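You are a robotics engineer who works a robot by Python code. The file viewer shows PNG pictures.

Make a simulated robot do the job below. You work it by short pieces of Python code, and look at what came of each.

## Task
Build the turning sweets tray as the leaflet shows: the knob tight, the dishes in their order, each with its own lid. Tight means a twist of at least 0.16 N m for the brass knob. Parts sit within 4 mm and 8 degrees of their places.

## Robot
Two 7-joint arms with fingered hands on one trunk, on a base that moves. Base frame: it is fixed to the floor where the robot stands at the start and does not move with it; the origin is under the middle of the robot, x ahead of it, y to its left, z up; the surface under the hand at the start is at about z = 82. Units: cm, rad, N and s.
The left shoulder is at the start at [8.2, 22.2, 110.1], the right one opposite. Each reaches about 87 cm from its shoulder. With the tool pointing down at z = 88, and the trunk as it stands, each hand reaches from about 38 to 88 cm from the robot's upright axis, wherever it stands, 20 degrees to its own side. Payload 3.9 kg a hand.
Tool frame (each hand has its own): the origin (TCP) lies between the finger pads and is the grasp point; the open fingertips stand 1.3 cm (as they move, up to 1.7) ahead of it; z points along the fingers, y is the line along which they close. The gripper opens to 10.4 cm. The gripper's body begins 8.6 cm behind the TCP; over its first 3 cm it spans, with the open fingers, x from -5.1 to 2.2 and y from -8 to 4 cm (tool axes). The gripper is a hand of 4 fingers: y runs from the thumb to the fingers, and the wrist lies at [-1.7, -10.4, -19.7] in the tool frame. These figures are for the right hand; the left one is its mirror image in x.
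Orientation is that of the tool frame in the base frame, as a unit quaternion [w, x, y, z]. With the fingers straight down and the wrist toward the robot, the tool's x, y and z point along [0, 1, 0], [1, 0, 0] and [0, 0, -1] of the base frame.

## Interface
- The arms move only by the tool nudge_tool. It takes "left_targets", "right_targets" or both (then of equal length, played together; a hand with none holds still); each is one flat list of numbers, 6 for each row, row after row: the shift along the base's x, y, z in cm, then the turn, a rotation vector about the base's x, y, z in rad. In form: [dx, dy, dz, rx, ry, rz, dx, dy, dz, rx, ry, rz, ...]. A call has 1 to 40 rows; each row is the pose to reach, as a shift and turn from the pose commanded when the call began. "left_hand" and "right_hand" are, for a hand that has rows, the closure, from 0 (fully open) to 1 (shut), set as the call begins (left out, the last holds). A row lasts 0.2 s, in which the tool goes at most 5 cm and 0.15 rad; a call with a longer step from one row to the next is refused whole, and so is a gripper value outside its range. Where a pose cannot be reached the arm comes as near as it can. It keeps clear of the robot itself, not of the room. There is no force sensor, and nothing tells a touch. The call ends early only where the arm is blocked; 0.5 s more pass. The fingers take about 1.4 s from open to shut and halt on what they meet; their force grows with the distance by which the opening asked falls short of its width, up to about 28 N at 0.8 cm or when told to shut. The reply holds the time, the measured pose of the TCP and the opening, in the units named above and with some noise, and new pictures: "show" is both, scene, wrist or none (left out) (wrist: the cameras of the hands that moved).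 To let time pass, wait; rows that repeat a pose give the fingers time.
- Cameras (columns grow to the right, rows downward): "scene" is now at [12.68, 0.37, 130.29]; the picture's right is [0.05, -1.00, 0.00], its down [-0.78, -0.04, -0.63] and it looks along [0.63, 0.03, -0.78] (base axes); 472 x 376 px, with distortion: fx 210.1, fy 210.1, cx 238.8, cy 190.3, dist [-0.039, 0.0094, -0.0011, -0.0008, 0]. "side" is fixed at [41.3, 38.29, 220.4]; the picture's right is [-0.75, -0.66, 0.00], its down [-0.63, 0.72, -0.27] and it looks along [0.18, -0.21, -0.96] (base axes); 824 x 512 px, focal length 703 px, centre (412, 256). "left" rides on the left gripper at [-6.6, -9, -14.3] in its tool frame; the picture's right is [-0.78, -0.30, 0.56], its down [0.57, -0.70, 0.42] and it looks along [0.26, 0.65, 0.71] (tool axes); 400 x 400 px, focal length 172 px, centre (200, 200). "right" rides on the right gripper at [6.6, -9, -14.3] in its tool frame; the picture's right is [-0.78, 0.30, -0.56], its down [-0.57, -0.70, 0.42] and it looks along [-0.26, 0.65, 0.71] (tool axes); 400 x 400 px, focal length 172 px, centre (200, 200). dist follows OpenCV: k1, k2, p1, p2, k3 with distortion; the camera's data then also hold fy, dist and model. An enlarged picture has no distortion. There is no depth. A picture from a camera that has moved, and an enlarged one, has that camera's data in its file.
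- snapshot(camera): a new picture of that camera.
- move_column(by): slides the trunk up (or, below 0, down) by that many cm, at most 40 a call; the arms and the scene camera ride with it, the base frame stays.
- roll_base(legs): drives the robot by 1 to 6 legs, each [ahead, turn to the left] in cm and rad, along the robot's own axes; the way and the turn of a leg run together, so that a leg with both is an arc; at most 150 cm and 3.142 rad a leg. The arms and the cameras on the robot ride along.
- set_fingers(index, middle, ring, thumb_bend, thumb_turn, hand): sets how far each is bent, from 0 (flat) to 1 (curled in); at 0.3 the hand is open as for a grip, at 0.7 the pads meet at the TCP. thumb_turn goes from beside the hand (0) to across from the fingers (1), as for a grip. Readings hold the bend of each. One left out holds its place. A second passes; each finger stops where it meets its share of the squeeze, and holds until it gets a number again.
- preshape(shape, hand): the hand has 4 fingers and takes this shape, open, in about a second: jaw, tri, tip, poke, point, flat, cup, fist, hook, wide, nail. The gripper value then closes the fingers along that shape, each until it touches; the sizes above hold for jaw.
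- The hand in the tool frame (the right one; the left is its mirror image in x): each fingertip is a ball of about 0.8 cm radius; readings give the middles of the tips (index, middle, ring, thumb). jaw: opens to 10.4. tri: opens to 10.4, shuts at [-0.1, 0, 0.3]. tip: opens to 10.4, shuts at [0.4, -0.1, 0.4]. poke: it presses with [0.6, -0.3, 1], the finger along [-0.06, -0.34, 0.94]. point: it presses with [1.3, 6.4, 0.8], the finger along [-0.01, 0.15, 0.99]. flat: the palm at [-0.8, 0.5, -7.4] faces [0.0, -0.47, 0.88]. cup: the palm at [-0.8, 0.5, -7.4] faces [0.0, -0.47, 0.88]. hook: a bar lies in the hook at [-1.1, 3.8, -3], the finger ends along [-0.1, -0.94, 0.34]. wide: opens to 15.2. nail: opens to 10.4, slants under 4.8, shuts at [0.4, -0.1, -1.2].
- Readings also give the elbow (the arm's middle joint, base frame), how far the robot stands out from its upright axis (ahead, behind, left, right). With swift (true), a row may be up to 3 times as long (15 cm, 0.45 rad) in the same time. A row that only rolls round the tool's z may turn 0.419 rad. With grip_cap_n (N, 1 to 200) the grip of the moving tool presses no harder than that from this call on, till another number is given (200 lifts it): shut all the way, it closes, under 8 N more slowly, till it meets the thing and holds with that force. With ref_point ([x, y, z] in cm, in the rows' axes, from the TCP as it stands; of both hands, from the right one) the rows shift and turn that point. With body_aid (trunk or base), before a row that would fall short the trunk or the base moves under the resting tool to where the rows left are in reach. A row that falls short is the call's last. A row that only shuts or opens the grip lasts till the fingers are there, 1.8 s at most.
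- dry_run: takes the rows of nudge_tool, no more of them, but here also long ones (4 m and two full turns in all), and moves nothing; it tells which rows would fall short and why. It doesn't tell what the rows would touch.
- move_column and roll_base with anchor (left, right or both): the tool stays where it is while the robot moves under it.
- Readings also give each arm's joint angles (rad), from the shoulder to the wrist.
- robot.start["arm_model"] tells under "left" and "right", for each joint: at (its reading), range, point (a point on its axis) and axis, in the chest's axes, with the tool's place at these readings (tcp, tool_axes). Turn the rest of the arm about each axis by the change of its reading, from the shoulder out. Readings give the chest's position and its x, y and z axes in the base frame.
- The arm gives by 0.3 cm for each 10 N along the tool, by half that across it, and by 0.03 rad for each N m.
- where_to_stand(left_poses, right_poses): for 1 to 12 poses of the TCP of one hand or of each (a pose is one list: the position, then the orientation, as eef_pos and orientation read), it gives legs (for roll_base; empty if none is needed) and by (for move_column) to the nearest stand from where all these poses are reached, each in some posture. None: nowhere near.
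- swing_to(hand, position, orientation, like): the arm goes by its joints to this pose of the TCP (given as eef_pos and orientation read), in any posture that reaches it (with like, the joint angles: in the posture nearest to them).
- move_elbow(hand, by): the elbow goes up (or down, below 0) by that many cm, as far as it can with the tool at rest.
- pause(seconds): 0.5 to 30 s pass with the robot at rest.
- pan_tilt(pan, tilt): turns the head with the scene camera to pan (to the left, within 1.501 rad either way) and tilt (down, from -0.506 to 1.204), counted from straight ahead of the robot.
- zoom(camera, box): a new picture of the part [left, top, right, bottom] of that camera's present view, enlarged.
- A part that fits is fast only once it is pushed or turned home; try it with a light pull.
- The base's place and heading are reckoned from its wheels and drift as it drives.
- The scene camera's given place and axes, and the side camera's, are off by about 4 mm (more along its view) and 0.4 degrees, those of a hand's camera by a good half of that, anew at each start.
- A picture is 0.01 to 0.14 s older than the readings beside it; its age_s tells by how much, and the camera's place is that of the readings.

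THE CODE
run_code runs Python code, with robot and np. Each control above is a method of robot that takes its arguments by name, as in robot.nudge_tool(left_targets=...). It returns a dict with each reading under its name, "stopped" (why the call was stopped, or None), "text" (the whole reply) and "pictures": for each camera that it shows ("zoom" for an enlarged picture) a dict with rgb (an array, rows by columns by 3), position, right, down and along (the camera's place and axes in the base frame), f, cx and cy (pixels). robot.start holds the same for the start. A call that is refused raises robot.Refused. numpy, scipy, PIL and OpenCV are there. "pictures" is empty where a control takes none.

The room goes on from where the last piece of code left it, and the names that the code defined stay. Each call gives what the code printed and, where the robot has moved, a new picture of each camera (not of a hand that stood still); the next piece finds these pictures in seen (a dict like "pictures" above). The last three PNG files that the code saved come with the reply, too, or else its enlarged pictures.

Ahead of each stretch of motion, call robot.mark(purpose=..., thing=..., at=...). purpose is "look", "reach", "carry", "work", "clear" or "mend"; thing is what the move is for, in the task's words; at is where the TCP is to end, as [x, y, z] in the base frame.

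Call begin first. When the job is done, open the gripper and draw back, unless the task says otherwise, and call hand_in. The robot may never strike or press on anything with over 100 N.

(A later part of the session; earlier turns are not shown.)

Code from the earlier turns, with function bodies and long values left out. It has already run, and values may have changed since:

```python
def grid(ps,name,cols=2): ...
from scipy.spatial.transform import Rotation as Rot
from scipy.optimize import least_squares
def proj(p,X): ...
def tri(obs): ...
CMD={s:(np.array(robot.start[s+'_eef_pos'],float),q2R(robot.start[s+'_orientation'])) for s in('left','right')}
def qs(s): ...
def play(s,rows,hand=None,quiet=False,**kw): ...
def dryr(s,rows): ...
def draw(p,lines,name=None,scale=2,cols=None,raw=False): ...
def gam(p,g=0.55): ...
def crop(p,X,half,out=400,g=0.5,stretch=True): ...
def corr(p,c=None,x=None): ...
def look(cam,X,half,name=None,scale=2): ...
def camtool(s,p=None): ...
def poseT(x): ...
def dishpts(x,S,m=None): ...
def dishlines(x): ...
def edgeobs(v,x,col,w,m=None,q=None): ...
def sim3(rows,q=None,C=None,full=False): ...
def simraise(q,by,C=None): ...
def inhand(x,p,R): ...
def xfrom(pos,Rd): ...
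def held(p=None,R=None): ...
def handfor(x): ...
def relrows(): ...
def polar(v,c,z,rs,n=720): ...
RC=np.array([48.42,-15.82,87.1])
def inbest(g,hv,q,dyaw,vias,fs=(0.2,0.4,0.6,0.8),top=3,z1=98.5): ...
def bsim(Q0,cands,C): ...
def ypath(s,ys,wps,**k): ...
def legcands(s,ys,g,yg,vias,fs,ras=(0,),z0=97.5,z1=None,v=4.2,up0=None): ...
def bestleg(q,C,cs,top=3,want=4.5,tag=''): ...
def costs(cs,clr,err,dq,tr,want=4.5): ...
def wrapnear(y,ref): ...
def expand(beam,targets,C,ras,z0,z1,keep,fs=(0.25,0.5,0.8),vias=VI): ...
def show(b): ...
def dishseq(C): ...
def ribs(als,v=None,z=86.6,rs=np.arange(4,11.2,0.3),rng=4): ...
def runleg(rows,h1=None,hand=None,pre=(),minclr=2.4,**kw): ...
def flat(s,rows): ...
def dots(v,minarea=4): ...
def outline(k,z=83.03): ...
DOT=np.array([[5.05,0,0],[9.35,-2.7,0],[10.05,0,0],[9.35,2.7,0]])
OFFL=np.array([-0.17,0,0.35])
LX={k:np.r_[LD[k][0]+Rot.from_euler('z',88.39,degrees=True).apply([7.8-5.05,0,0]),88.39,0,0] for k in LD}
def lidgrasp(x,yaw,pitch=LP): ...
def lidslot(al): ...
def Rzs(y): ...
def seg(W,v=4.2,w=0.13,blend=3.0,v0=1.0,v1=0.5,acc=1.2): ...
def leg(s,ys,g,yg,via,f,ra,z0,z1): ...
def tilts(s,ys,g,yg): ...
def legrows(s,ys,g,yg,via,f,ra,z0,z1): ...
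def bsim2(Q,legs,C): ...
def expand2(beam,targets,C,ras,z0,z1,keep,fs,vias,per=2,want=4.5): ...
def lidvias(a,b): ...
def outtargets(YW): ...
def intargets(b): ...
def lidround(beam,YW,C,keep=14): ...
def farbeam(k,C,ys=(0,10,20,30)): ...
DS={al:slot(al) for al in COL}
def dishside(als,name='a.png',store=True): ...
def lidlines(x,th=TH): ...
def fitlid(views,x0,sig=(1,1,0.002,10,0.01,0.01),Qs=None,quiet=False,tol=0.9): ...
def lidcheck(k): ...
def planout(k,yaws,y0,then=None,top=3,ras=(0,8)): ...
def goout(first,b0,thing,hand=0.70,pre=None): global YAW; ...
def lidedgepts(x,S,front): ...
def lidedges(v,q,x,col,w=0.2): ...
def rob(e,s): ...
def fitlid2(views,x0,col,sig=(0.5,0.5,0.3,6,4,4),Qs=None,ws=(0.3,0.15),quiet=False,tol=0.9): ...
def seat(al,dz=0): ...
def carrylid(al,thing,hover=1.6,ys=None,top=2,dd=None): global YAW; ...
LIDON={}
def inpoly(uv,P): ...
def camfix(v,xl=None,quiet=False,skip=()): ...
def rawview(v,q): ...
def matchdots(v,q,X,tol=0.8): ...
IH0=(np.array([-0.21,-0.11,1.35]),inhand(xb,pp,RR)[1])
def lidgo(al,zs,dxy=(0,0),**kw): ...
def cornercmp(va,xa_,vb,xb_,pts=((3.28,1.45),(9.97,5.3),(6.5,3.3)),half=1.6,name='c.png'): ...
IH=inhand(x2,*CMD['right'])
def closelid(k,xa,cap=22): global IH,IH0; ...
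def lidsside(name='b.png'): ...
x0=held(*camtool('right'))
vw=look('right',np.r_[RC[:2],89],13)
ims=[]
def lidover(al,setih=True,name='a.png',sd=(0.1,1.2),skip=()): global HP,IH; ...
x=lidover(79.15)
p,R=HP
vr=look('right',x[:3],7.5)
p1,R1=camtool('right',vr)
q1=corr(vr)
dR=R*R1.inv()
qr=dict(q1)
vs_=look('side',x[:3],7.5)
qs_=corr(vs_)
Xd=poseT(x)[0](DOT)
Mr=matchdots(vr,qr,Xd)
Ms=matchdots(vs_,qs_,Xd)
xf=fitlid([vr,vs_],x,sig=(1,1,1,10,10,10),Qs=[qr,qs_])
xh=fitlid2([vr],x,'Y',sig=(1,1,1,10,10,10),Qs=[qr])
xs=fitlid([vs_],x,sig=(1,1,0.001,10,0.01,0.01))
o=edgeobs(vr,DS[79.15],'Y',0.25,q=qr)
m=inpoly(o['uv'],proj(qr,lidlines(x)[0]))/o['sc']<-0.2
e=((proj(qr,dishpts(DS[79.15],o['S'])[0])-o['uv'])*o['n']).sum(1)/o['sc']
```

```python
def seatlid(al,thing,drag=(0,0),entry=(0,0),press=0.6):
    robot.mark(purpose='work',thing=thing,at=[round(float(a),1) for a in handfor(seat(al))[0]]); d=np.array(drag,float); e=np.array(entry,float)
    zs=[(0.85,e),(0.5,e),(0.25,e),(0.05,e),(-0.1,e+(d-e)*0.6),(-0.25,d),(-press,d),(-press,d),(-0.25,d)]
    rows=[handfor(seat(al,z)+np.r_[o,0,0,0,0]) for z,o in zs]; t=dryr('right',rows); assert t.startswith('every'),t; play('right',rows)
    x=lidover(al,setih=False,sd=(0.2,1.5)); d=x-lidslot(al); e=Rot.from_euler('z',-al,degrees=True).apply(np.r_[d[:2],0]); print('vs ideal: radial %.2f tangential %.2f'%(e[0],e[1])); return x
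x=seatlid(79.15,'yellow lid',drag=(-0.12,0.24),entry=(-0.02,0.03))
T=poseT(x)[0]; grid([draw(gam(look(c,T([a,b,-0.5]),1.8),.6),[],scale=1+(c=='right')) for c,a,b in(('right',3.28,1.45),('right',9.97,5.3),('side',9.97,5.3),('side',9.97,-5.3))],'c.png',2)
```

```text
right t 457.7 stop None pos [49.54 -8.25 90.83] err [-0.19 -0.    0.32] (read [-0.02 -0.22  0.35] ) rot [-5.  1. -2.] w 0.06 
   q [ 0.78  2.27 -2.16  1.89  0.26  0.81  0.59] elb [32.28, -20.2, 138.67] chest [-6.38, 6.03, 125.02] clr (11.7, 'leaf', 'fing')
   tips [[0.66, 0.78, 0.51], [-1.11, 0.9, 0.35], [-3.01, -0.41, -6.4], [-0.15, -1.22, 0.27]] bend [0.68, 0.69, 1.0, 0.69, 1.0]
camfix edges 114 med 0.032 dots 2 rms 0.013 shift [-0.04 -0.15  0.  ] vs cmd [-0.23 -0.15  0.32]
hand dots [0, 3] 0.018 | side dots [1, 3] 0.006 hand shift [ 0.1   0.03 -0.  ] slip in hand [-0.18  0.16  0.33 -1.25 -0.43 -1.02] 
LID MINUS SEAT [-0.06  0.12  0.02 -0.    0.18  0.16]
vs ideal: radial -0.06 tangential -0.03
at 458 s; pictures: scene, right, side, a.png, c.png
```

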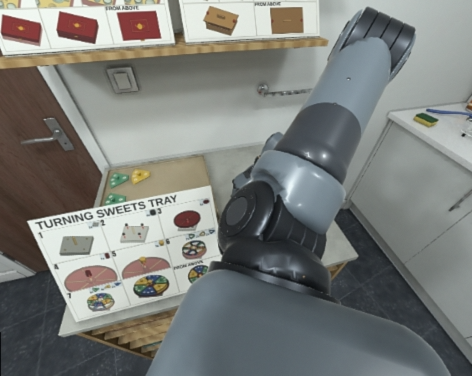

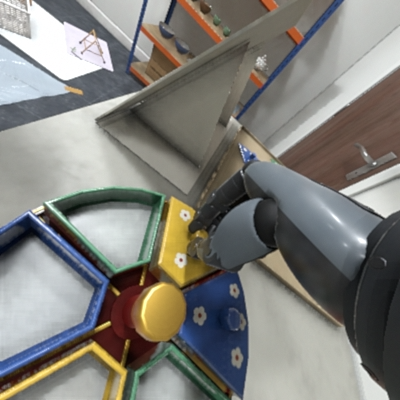

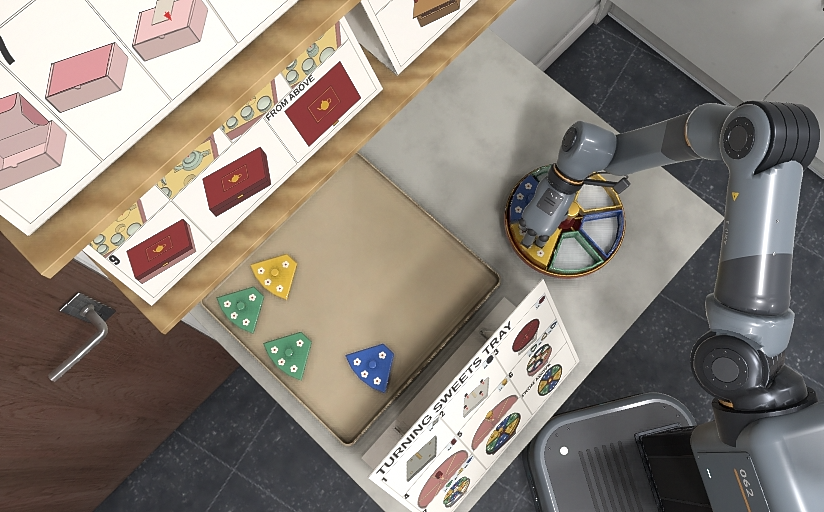

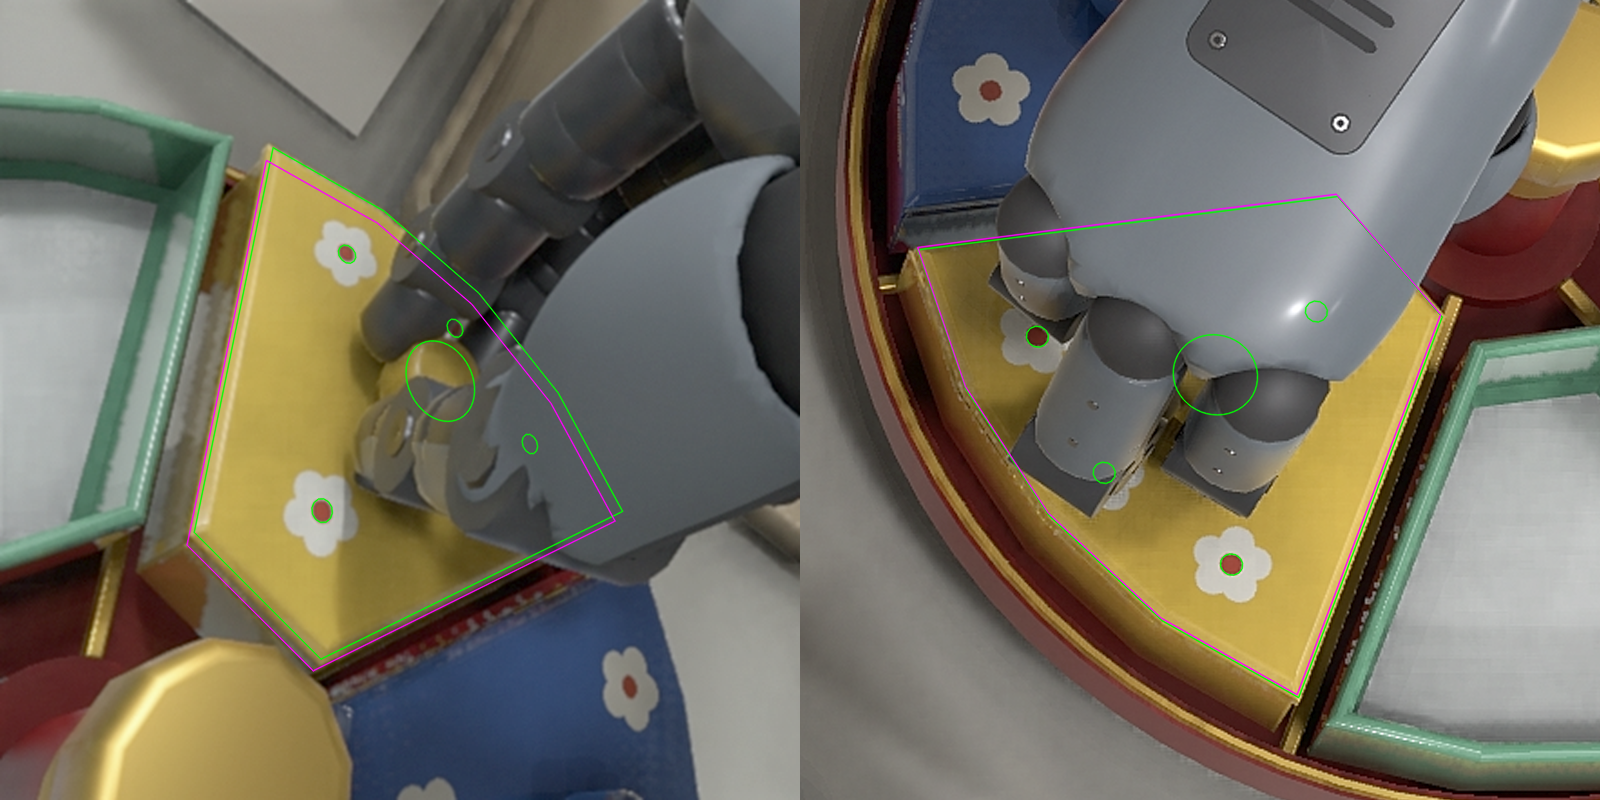

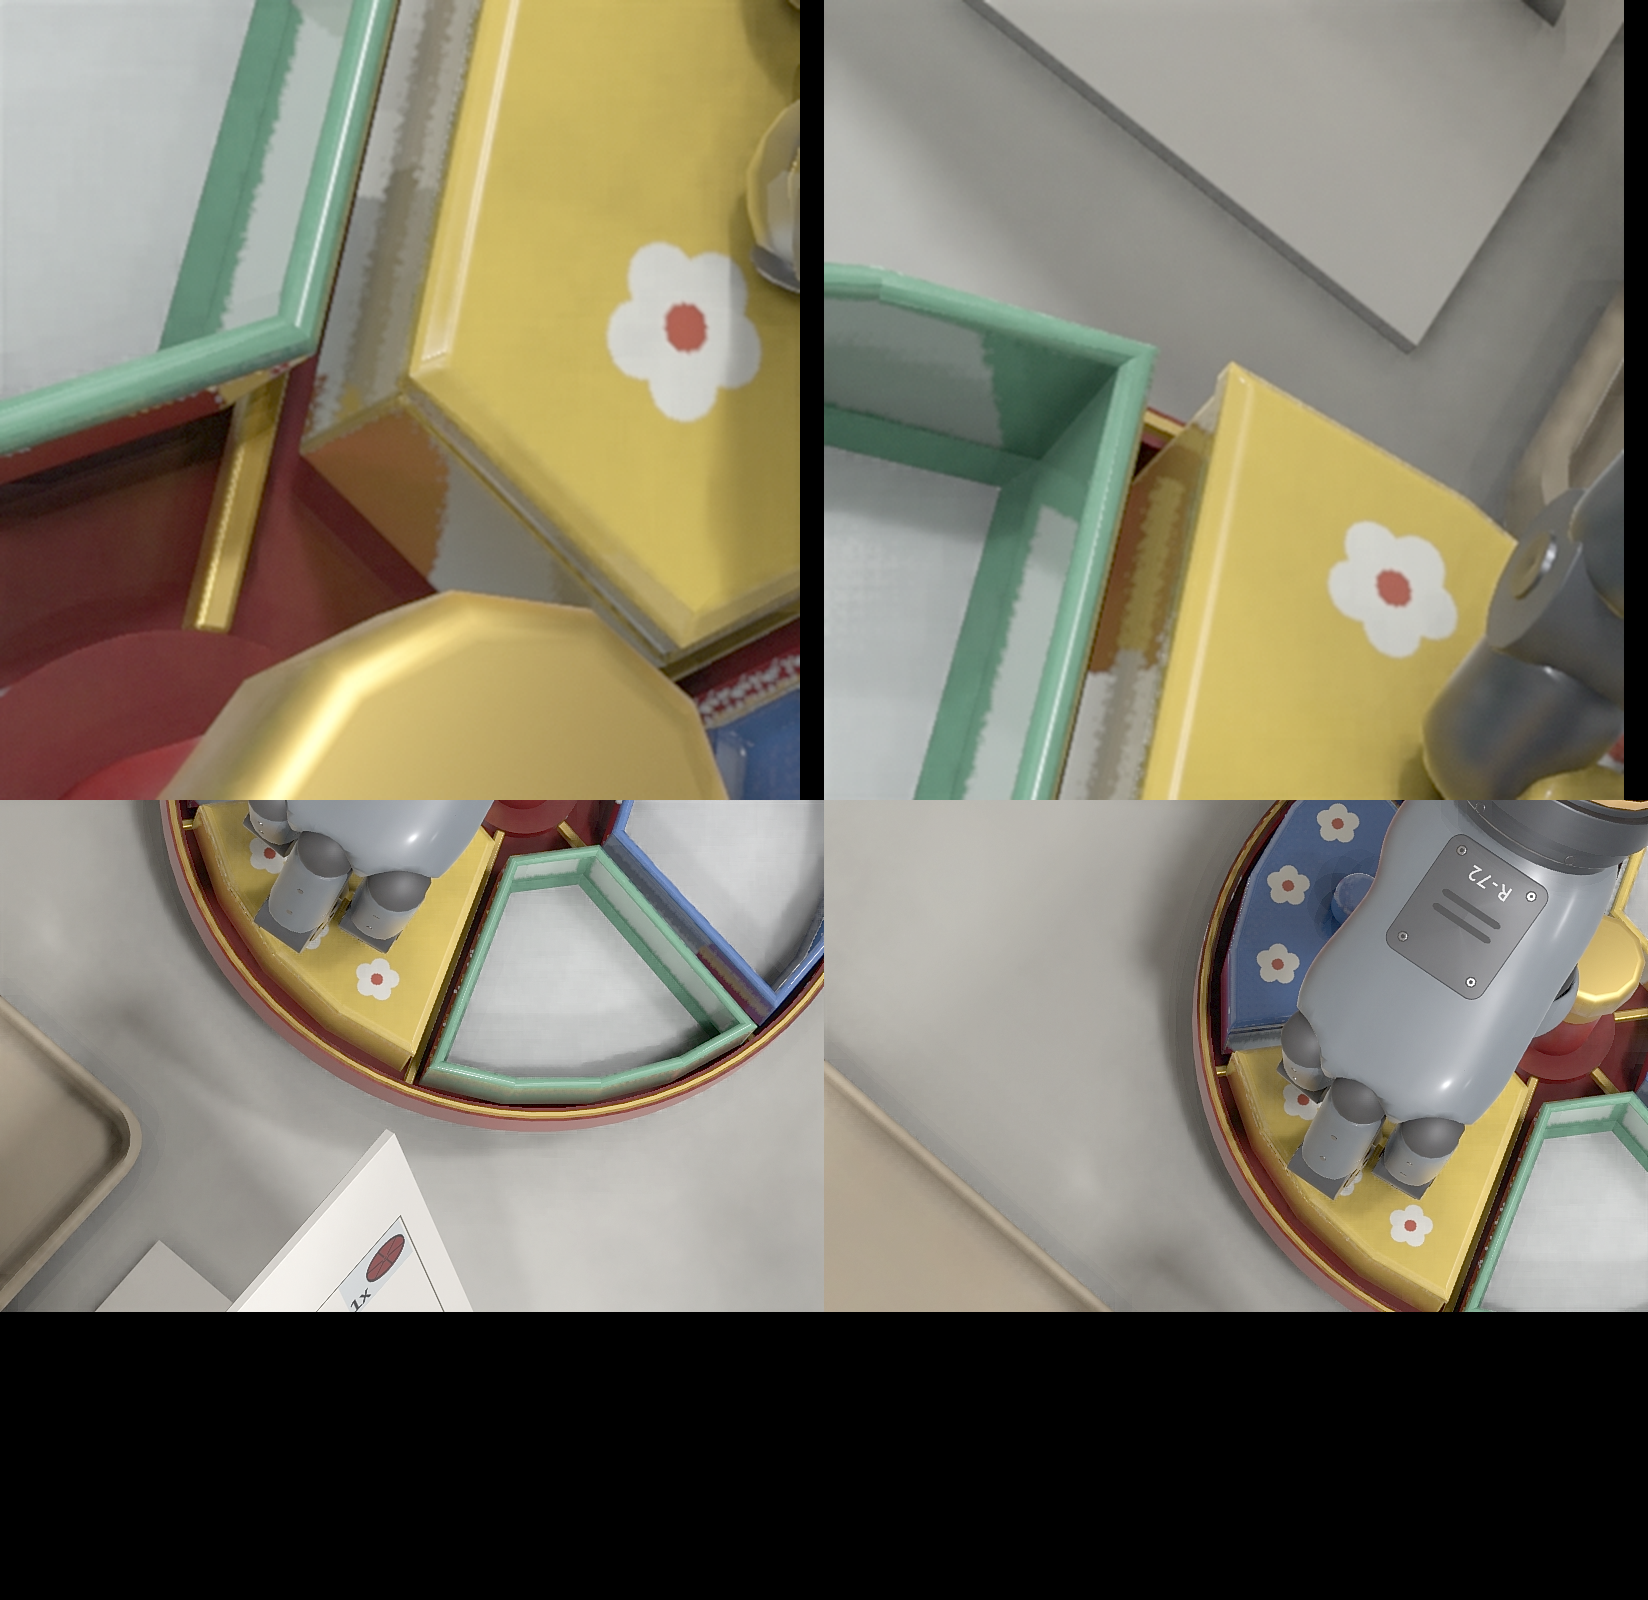

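```python
LIDON[79.15]=x.copy(); DS[79.15][:2]=x[:2]
def goout(first,b0,thing,hand=0.70,pre=None,split=True,need=3.6):
    global YAW
    p,R=CMD['right']; pre=[(p+[0,0,z],R) for z in(0.15,0.3,0.9)] if pre is None else pre; via,f,ra,z0,z1=first['par']
    rows=legrows(b0['s'],b0['y'],first['s'],first['y'],via,f,ra or (1e-6 if split else 0),z0,z1); robot.mark(purpose='reach',thing=thing,at=[round(float(a),1) for a in first['s'][0]]); YAW=first['y']
    k=[i for i,r in enumerate(rows) if isinstance(r[0],str)]
    if not k: return runleg(rows,hand=hand,pre=pre)
    k=k[0]; runleg(rows[:k],hand=hand,pre=pre); rest=rows[k+1:]; q0=qs('right'); opts=[(r_,sim3(rest,simraise(q0,r_) if r_ else q0)[1]) for r_ in (0,3,6,9,12)]; print([(r_,i['clr'],i['err'],i['dq']) for r_,i in opts])
    r_=[r_ for r_,i in opts if i['clr']>=need and i['err']<0.1 and i['dq']<0.5][0]
    runleg(([('raise',r_)] if r_ else [])+rest,hand=hand)
LX['Gm']=fitlid([look('side',LX['Gm'][:3],7)],LX['Gm'])
for then in (139.15,319.15): first,b0=planout('Gm',(30,45,55),YAW,then=then,ras=(0,),top=2)
first,b0=planout('Gm',(30,45,55),YAW,then=139.15,ras=(0,),top=1)
```

```text
lid [72.08 40.05 83.2  88.37 -0.   -0.  ] dots [[0, 1, 2, 3]] rms 0.001
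cost 2.8
    Gm 45 ((np.float64(69.94918503228895), 10, 96), 0.3, 0) 21 clr 6.1 err 0.01 dq 0.23
    139.15 96 ((np.float64(69.94918503228895), 10, 96), 0.7, 0) 23 clr 7.2 err 0.02 dq 0.20
cost 4.6
    Gm 55 ((66, -8, 97), 0.6, 0) 23 clr 2.7 err 0.01 dq 0.23
    139.15 106 ((np.float64(65.93217591670428), 2, 97), 0.7, 0) 23 clr 3.9 err 0.01 dq 0.19
cost 3.1
    Gm 30 ((60, -1, 97), 0.6, 0) 23 clr 4.5 err 0.01 dq 0.20
    319.15 -99 ((np.float64(69.98196700855513), 10, 96), 0.7, 0) 28 clr 4.4 err 0.00 dq 0.15
cost 3.7
    Gm 45 ((np.float64(69.94918503228895), 10, 96), 0.3, 0) 21 clr 6.1 err 0.01 dq 0.23
    319.15 276 ((60, -1, 97), 0.4, 0) 39 clr 7.5 err 0.00 dq 0.22
cost 2.8
    Gm 45 ((np.float64(69.94918503228895), 10, 96), 0.3, 0) 21 clr 6.1 err 0.01 dq 0.23
    139.15 96 ((np.float64(69.94918503228895), 10, 96), 0.7, 0) 23 clr 7.2 err 0.02 dq 0.20
at 458 s; pictures: 1741_zoom.png
```

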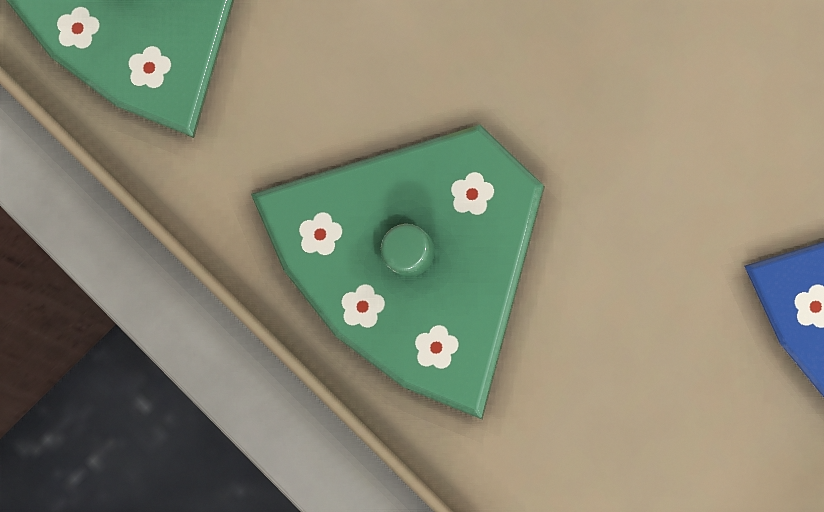

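```python
goout(first,b0,'green lid'); xa,dk=lidcheck('Gm'); lidsside()
```

```text
16 {'clr': 9.5, 'k': 5, 'what': ('leaf', 'fing'), 'err': 0.03, 'dq': 0.11, 'elb': [42.0, -14.0, 131.0]} [ 0.64  1.83 -1.46  1.3  -0.04  0.74  1.48] every row is in reach right fingertips a
right t 461.2 stop None pos [69.69 10.33 95.96] err [-0.26  0.33 -0.04] (read [-0.22  0.17 -0.06] ) rot [ 1. -1.  0.] w 3.12 
   q [ 0.72  1.84 -1.54  1.31 -0.03  0.73  1.47] elb [41.45, -14.08, 131.25] chest [-6.41, 6.06, 125.01] clr (11.4, 'shelf', 'wrist')
   tips [[0.94, 2.32, 0.42], [-1.12, 2.32, 0.44], [-3.02, -0.69, -5.45], [0.04, -2.48, 0.3]] bend [0.58, 0.58, 0.95, 0.58, 1.0]
[(0, 6.3, 0.02, 0.21), (3, 7.1, 0.03, 0.17), (6, 7.1, 0.03, 0.17), (9, 7.1, 0.03, 0.17), (12, 7.1, 0.03, 0.17)]
14 {'clr': 6.3, 'k': 13, 'what': ('leaf', 'elb'), 'err': 0.02, 'dq': 0.21, 'elb': [44.0, 10.0, 121.0]} [ 1.22  0.91 -2.19  0.65 -0.31  0.25  2.7 ] every row is in reach right fingertips a
right t 464.5 stop None pos [71.71 40.19 84.65] err [-0.24  0.08  0.1 ] (read [-0.2  -0.08  0.25] ) rot [2. 2. 3.] w 3.12 
   q [ 1.2   0.93 -2.1   0.65 -0.45  0.27  2.77] elb [44.03, 9.52, 120.58] chest [-6.38, 6.14, 125.0] clr (6.2, 'leaf', 'elb')
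   tips [[0.94, 2.32, 0.42], [-1.12, 2.32, 0.44], [-3.02, -0.69, -5.45], [-0.09, -2.43, 0.2]] bend [0.58, 0.58, 0.95, 0.58, 1.0]
lid [71.85 40.02 83.21 88.54  0.   -0.  ] dots [[2, 3]] rms 0.0
knob minus grip centre (tool axes) [-0.09 -0.08  0.08]
lid 19.15 dots 4 vs ideal: radial -0.09 tangential -0.18 turn -1.8 vs dish [ 0.03 -0.09]
lid 79.15 dots 3 vs ideal: radial -0.04 tangential -0.01 turn 0.0 vs dish [-0.02  0.03]
at 464 s; pictures: scene, right, side, a.png, b.png
```

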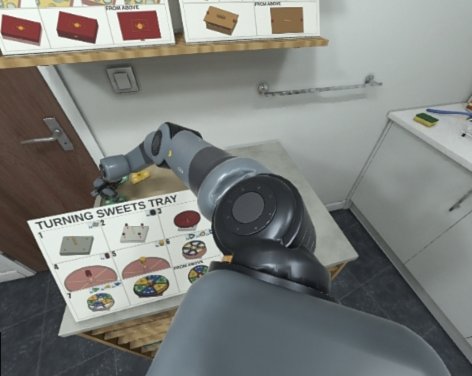

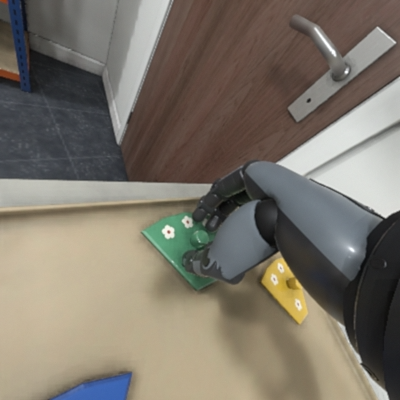

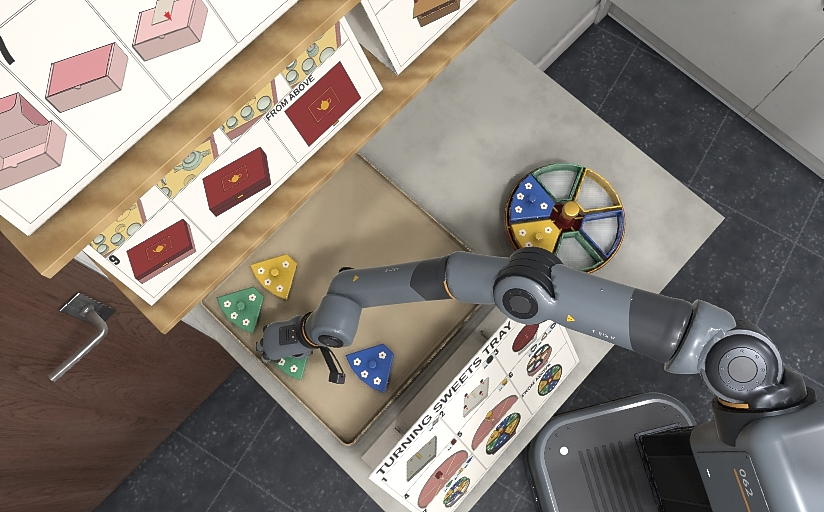

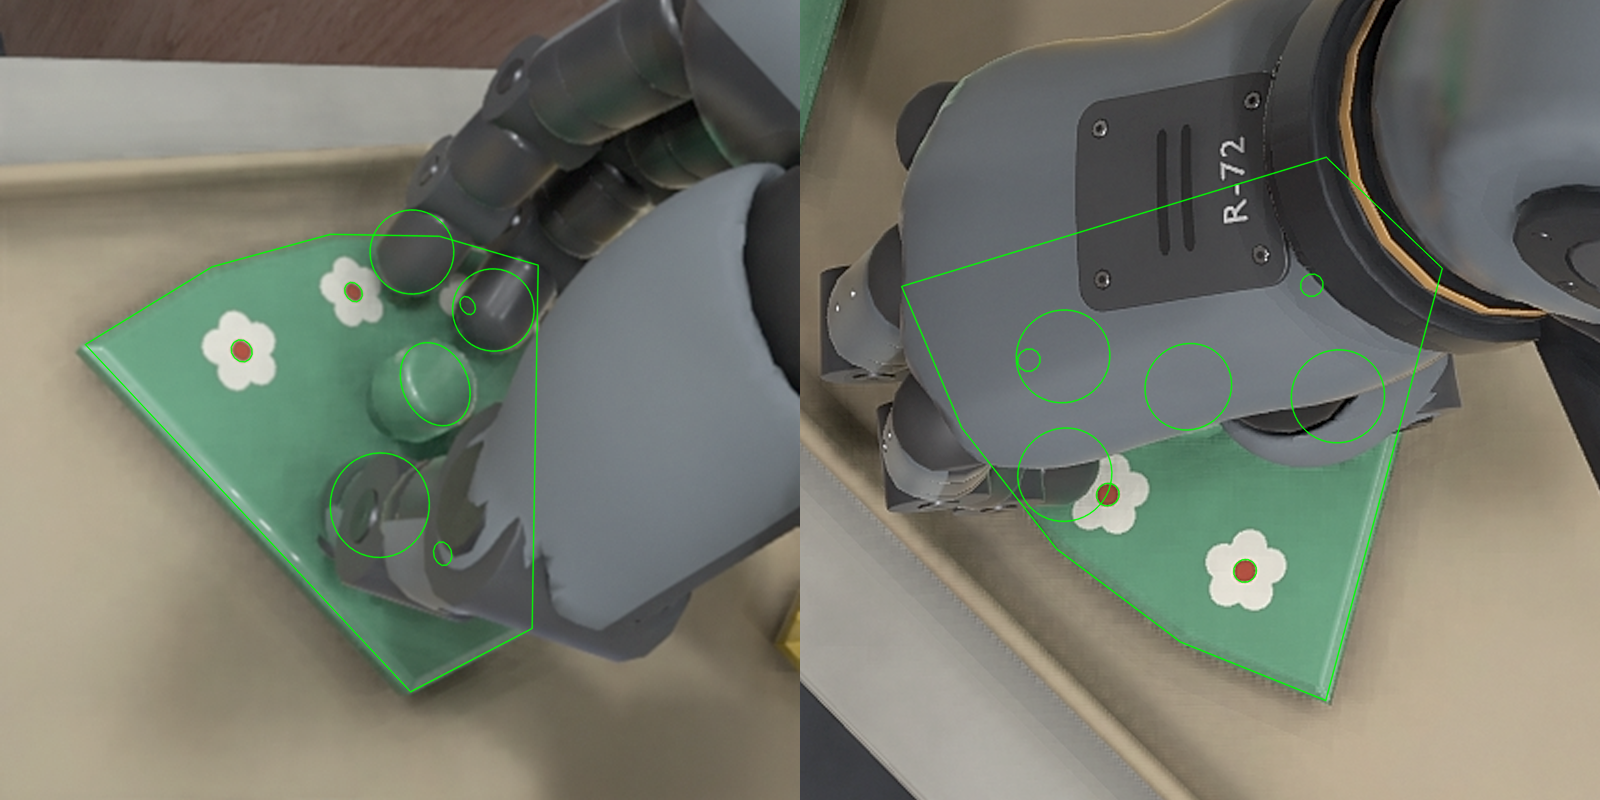

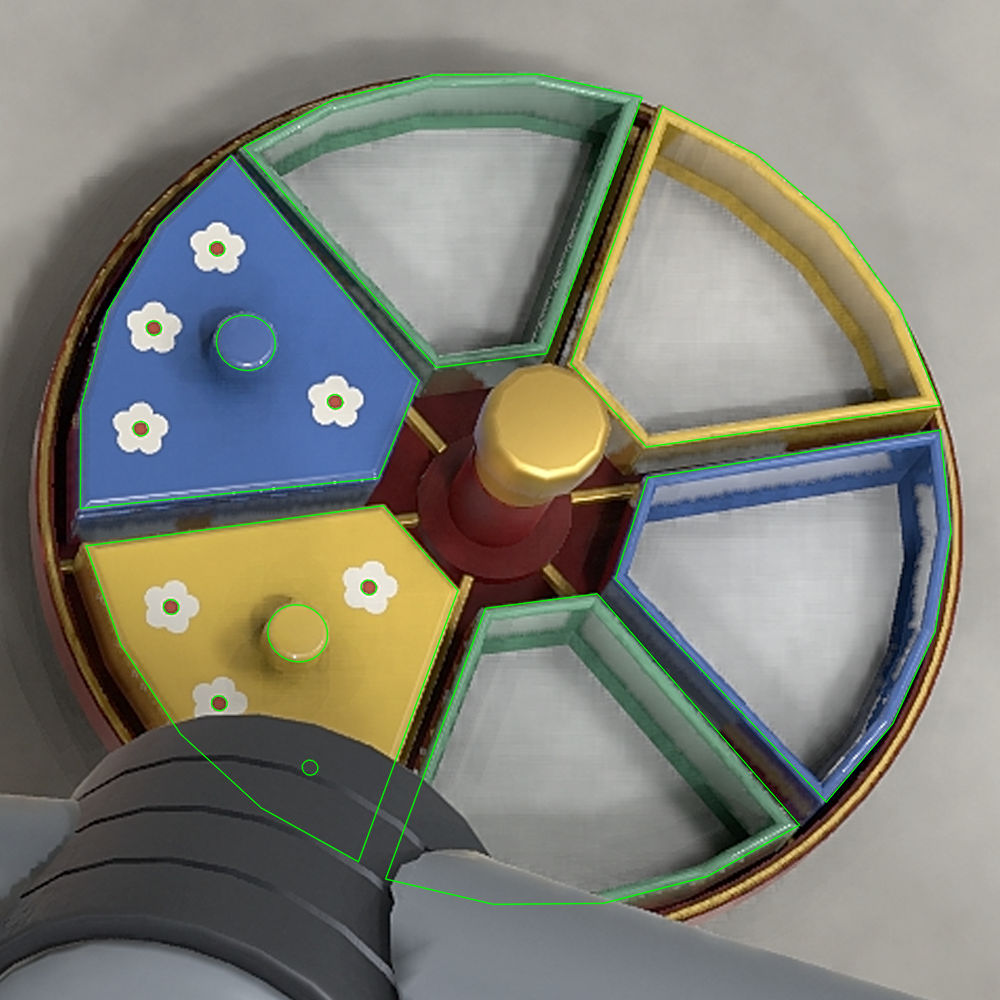

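```python
xb=closelid('Gm',xa)
carrylid(139.15,'green lid')
x=lidover(139.15)
```

```text
right t 466.9 stop None pos [71.79 40.16 84.55] err [-0.16  0.05 -0.  ] (read [-0.1  -0.03  0.08] ) rot [ 3. -4.  2.] w 0.61 
   q [ 1.19  0.93 -2.09  0.64 -0.45  0.27  2.77] elb [43.72, 9.44, 120.43] chest [-6.4, 6.14, 124.99] clr (6.0, 'leaf', 'elb')
   tips [[0.8, 0.99, 0.27], [-1.12, 1.14, 0.34], [-2.96, -0.75, -6.22], [-0.02, -1.01, 0.27]] bend [0.69, 0.67, 1.0, 0.68, 1.0]
lid [72.07 40.13 83.22 86.21  0.15 -0.77] dots [[0, 2, 3]] rms 0.014 edges [33] med 0.030
moved by [ 0.22  0.11  0.01 -2.33  0.15 -0.77] in hand [-0.22  0.11  1.34]
cost 1.4
    139.15 98 ((60, -1, 97), 0.75, 0) 22 clr 7.2 err 0.02 dq 0.26
cost 1.6
    139.15 98 ((66, -8, 97), 0.6, 0) 25 clr 7.2 err 0.02 dq 0.23
22 {'clr': 7.2, 'k': 0, 'what': ('leaf', 'elb'), 'err': 0.03, 'dq': 0.26, 'elb': [32.0, -17.0, 143.0]} [ 0.33  2.38 -1.96  2.14  0.47  0.84  0.22] every row is in reach right fingertips a
right t 471.8 stop None pos [ 42.22 -10.78  92.11] err [-0.04  0.08 -0.04] (read [ 0.07  0.05 -0.17] ) rot [-0.  1.  3.] w 0.61 
   q [ 0.55  2.41 -2.12  2.11  0.32  0.81  0.33] elb [29.75, -19.03, 142.74] chest [-6.48, 6.22, 124.91] clr (9.6, 'leaf', 'fing')
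   tips [[0.8, 0.99, 0.27], [-1.12, 1.14, 0.34], [-3.02, -0.39, -6.42], [0.0, -1.01, 0.19]] bend [0.7, 0.67, 1.0, 0.68, 1.0]
camfix edges 105 med 0.046 dots 1 rms 0.018 shift [-0.04 -0.03 -0.07] vs cmd [-0.08  0.04 -0.11]
hand dots [0, 2, 3] 0.012 | side dots [3] 0.011 hand shift [ 0.09  0.03 -0.01] slip in hand [-0.06  0.06  0.13  0.43  0.19  0.42] 
LID MINUS SEAT [ 0.06  0.13  1.34 -0.34 -0.47  0.25]
at 472 s; pictures: scene, right, side, a.png
```

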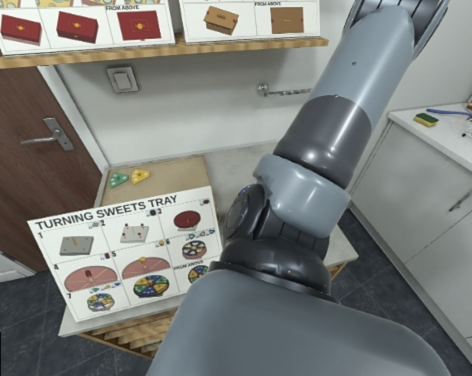

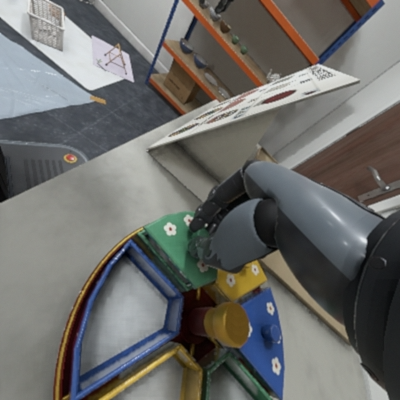

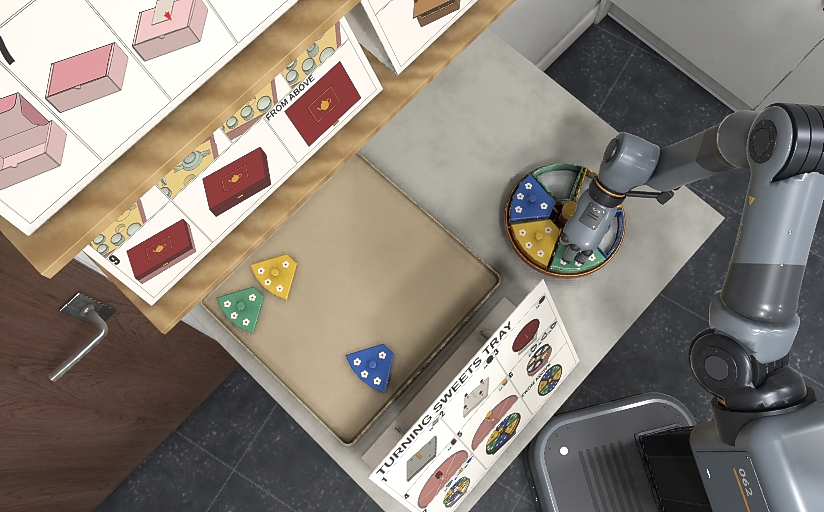

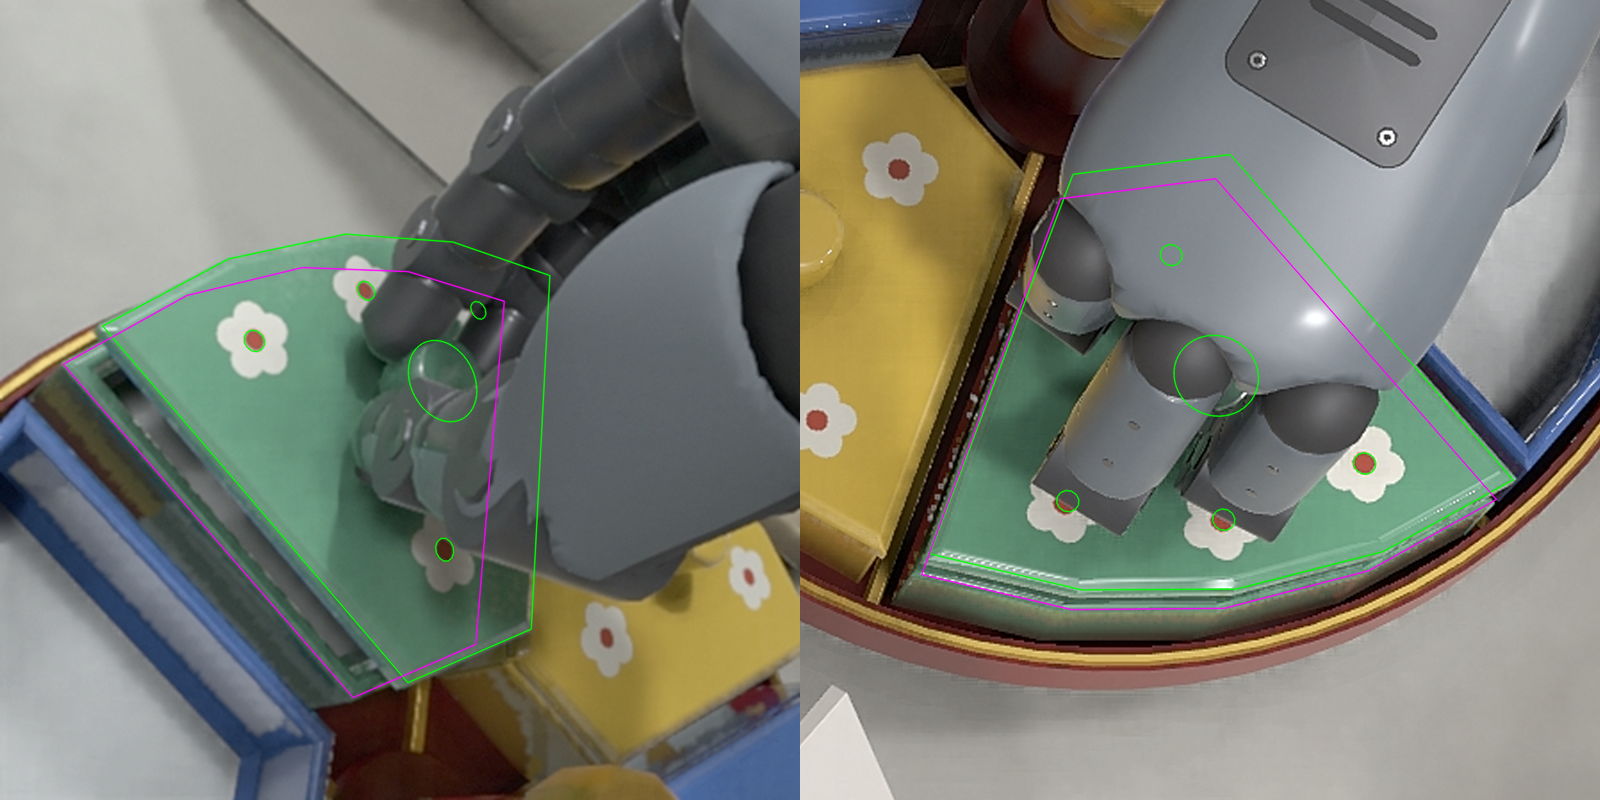

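```python
def corners(x,name='c.png',pts=((3.28,1.45),(9.97,5.3))):
    T=poseT(x)[0]; grid([draw(gam(look('right',T([a,b,-0.5]),1.8),.6),[],scale=2) for a,b in pts],name,2)
x=seatlid(139.15,'green lid',drag=(0.03,-0.03),entry=(0.02,0.0)); corners(x); LIDON[139.15]=x.copy()
LX['Bn']=fitlid([look('side',LX['Bn'][:3],7)],LX['Bn'])
first,b0=planout('Bn',(85,95,105,115,125),YAW,then=199.15,ras=(0,),top=3)
```

```text
right t 474.0 stop None pos [ 42.03 -10.95  90.85] err [-0.2   0.08  0.3 ] (read [0.15 0.05 0.4 ] ) rot [ 1. -2.  1.] w 0.68 
   q [ 0.56  2.37 -2.15  2.09  0.36  0.81  0.28] elb [31.0, -19.13, 141.63] chest [-6.44, 6.15, 124.9] clr (10.1, 'leaf', 'fing')
   tips [[0.8, 0.99, 0.27], [-1.08, 1.07, 0.33], [-3.02, -0.39, -6.42], [-0.03, -1.05, 0.19]] bend [0.7, 0.68, 1.0, 0.68, 1.0]
camfix edges 84 med 0.036 dots 0 rms 0.000 shift [ 0.05  0.   -0.16] vs cmd [-0.16  0.09  0.14]
hand dots [0, 2, 3] 0.011 | side dots [3] 0.007 hand shift [ 0.06  0.02 -0.01] slip in hand [-0.08  0.05  0.1   0.06 -0.07  0.36] 
LID MINUS SEAT [-0.05  0.01  0.03 -0.01  0.48 -0.44]
vs ideal: radial 0.12 tangential 0.04
lid [58.32 31.13 83.2  88.37 -0.   -0.  ] dots [[0, 1, 2, 3]] rms 0.002
cost 2.6
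    Bn 105 ((64, 10, 96), 0.9, 0) 20 clr 6.3 err 0.03 dq 0.16
    199.15 216 ((64, 10, 96), 0.4, 0) 23 clr 6.9 err 0.02 dq 0.15
cost 24.5
    Bn 105 ((64, 10, 96), 0.9, 0) 20 clr 6.3 err 0.03 dq 0.16
    199.15 -144 ((66, -8, 97), 0.15, 0) 46 clr 7.0 err 2.03 dq 0.58
cost 24.7
    Bn 105 ((64, 10, 96), 0.9, 0) 20 clr 6.3 err 0.03 dq 0.16
    199.15 -144 ((64, 10, 96), 0.4, 0) 41 clr 3.4 err 0.72 dq 0.56
at 474 s; pictures: scene, right, side, a.png, c.png
```

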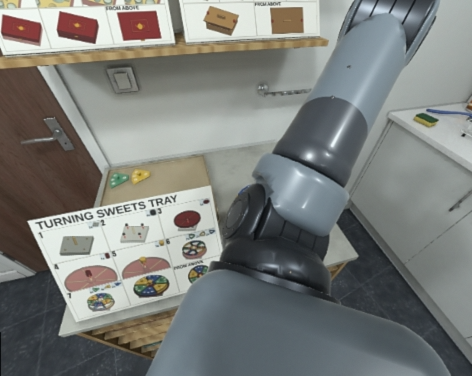

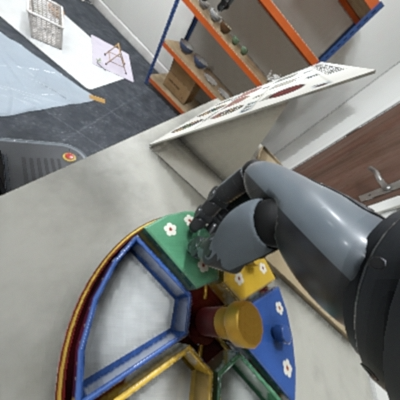

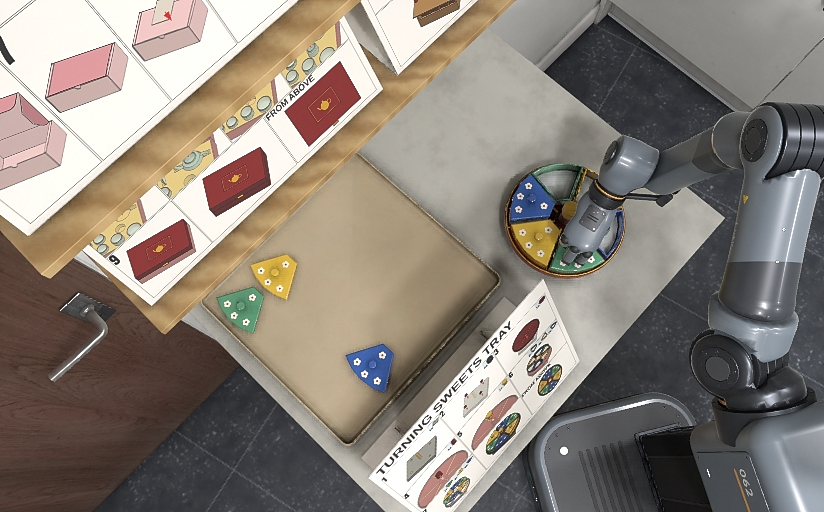

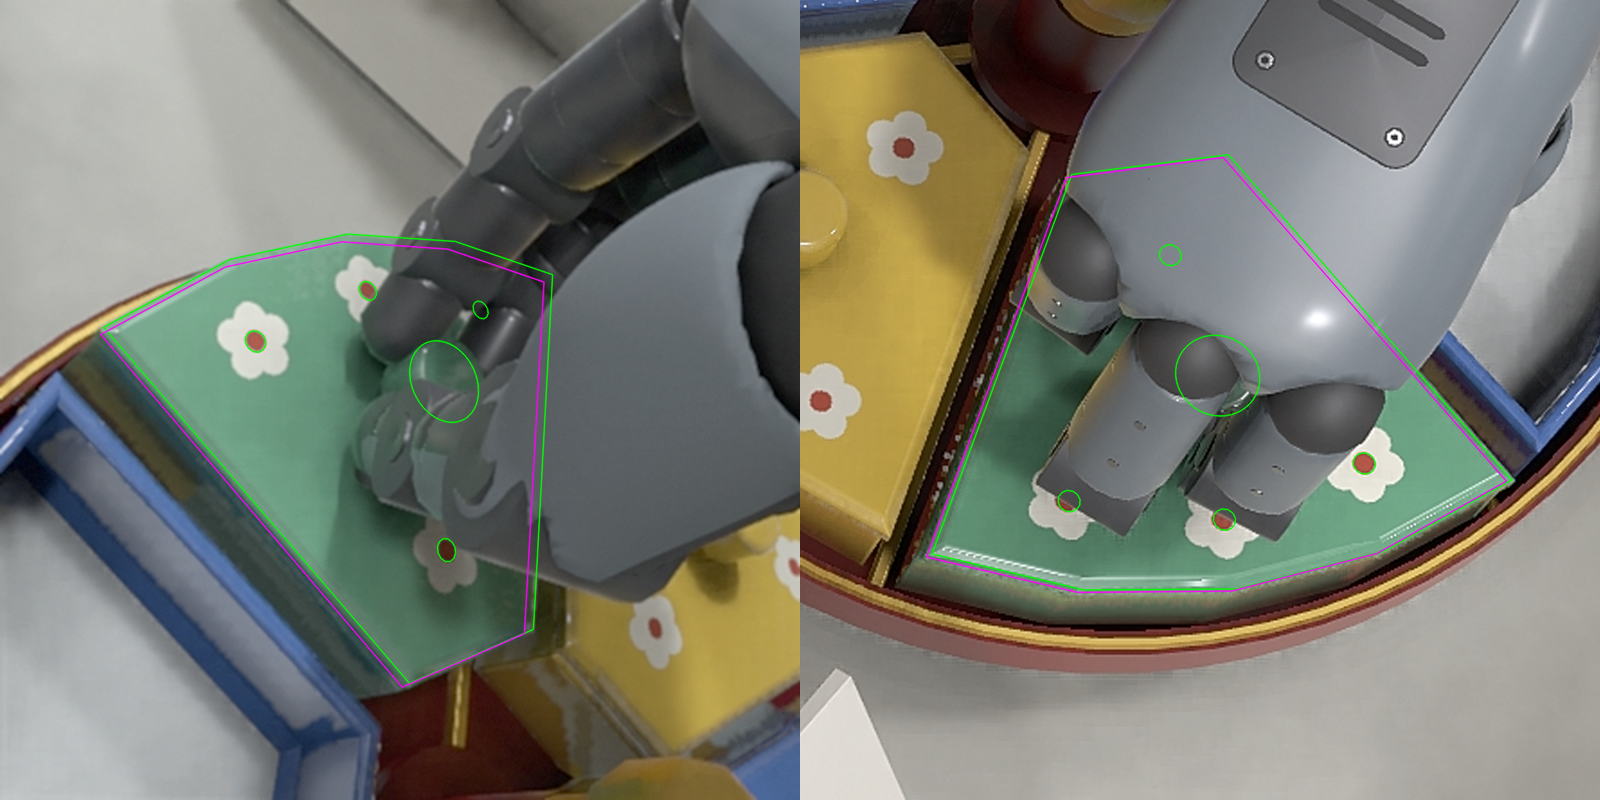

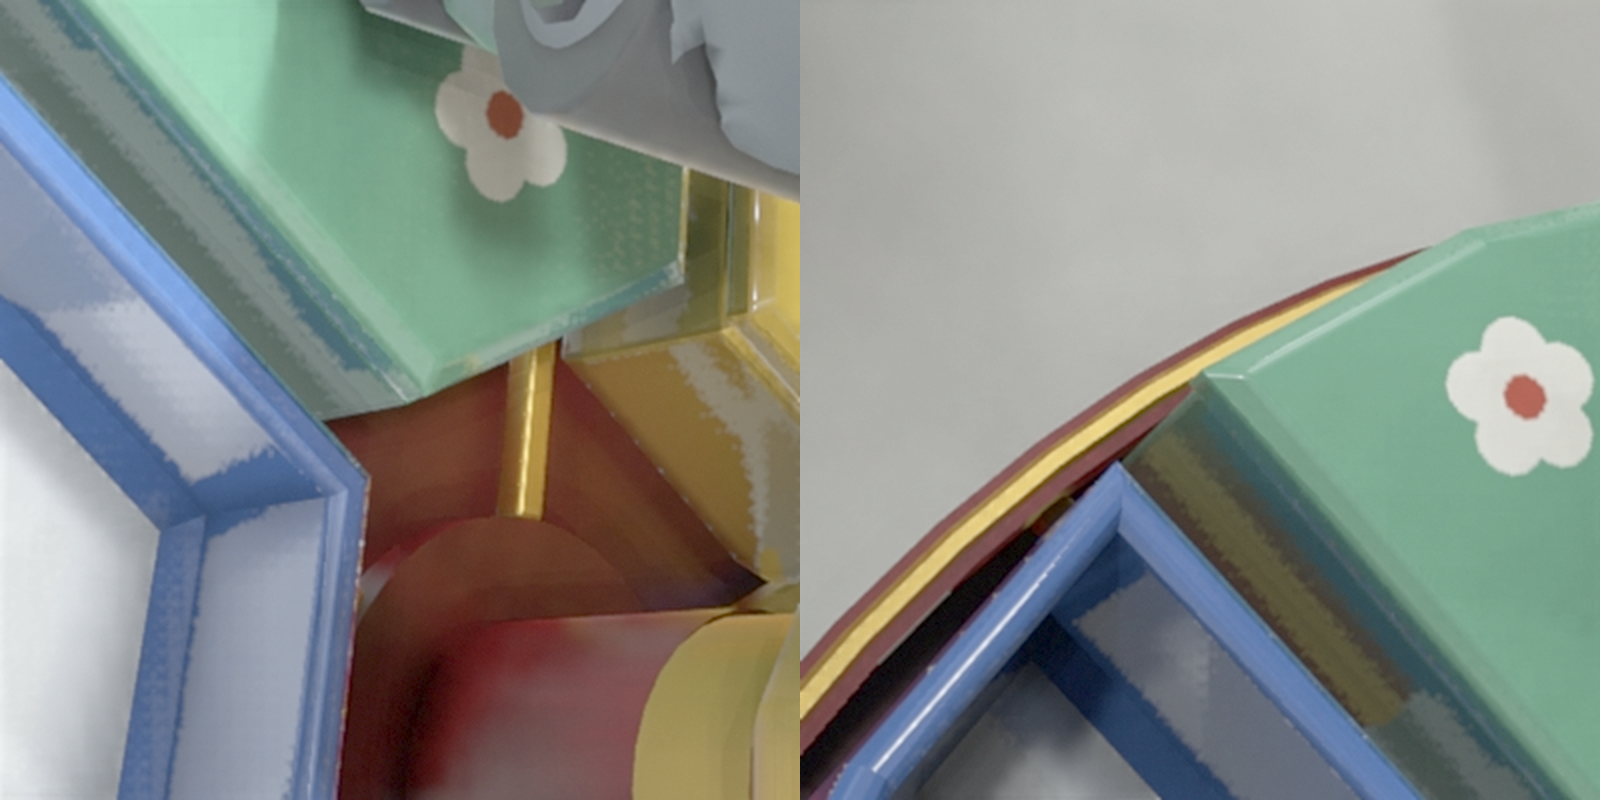

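```python
goout(first,b0,'blue lid'); xa,dk=lidcheck('Bn'); lidsside()
```

```text
16 {'clr': 6.3, 'k': 7, 'what': ('leaf', 'fing'), 'err': 0.03, 'dq': 0.13, 'elb': [41.0, -15.0, 131.0]} [ 0.31  1.84 -1.09  1.34 -0.17  0.98  1.24] every row is in reach right fingertips a
right t 478.3 stop None pos [63.65 10.16 96.07] err [-0.35  0.16  0.07] (read [-0.25  0.12  0.06] ) rot [ 1. -5.  1.] w 3.23 
   q [ 0.48  1.86 -1.28  1.36 -0.14  0.96  1.22] elb [40.79, -14.59, 131.37] chest [-6.48, 6.08, 125.03] clr (11.6, 'shelf', 'wrist')
   tips [[0.87, 2.31, 0.37], [-1.1, 2.24, 0.36], [-3.04, -0.68, -5.36], [0.0, -2.52, 0.33]] bend [0.58, 0.58, 0.95, 0.58, 1.0]
[(0, 6.7, 0.02, 0.08), (3, 7.1, 0.02, 0.08), (6, 7.1, 0.02, 0.08), (9, 7.1, 0.02, 0.08), (12, 7.1, 0.02, 0.08)]
12 {'clr': 6.7, 'k': 11, 'what': ('leaf', 'fore'), 'err': 0.02, 'dq': 0.08, 'elb': [45.0, -4.0, 120.0]} [ 0.73  1.29 -1.33  1.15 -0.53  0.69  1.58] every row is in reach right fingertips a
right t 480.9 stop None pos [58.01 31.1  84.76] err [-0.14  0.08  0.21] (read [-0.01  0.07  0.13] ) rot [-0. -0. -0.] w 3.23 
   q [ 0.76  1.31 -1.39  1.17 -0.49  0.68  1.57] elb [44.45, -3.92, 120.19] chest [-6.3, 6.05, 124.76] clr (7.1, 'leaf', 'fore')
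   tips [[0.87, 2.31, 0.37], [-1.1, 2.24, 0.36], [-3.04, -0.68, -5.36], [0.0, -2.52, 0.33]] bend [0.58, 0.58, 0.95, 0.58, 1.0]
lid [58.17 31.   83.36 88.54  0.   -0.  ] dots [[0, 2, 3]] rms 0.002
knob minus grip centre (tool axes) [ 0.06 -0.2   0.04]
lid 19.15 dots 2 vs ideal: radial -0.09 tangential -0.19 turn -1.9 vs dish [ 0.04 -0.1 ]
lid 139.15 dots 3 vs ideal: radial 0.08 tangential 0.01 turn -0.4 vs dish [ 0. -0.]
at 481 s; pictures: scene, right, side, a.png, b.png
```

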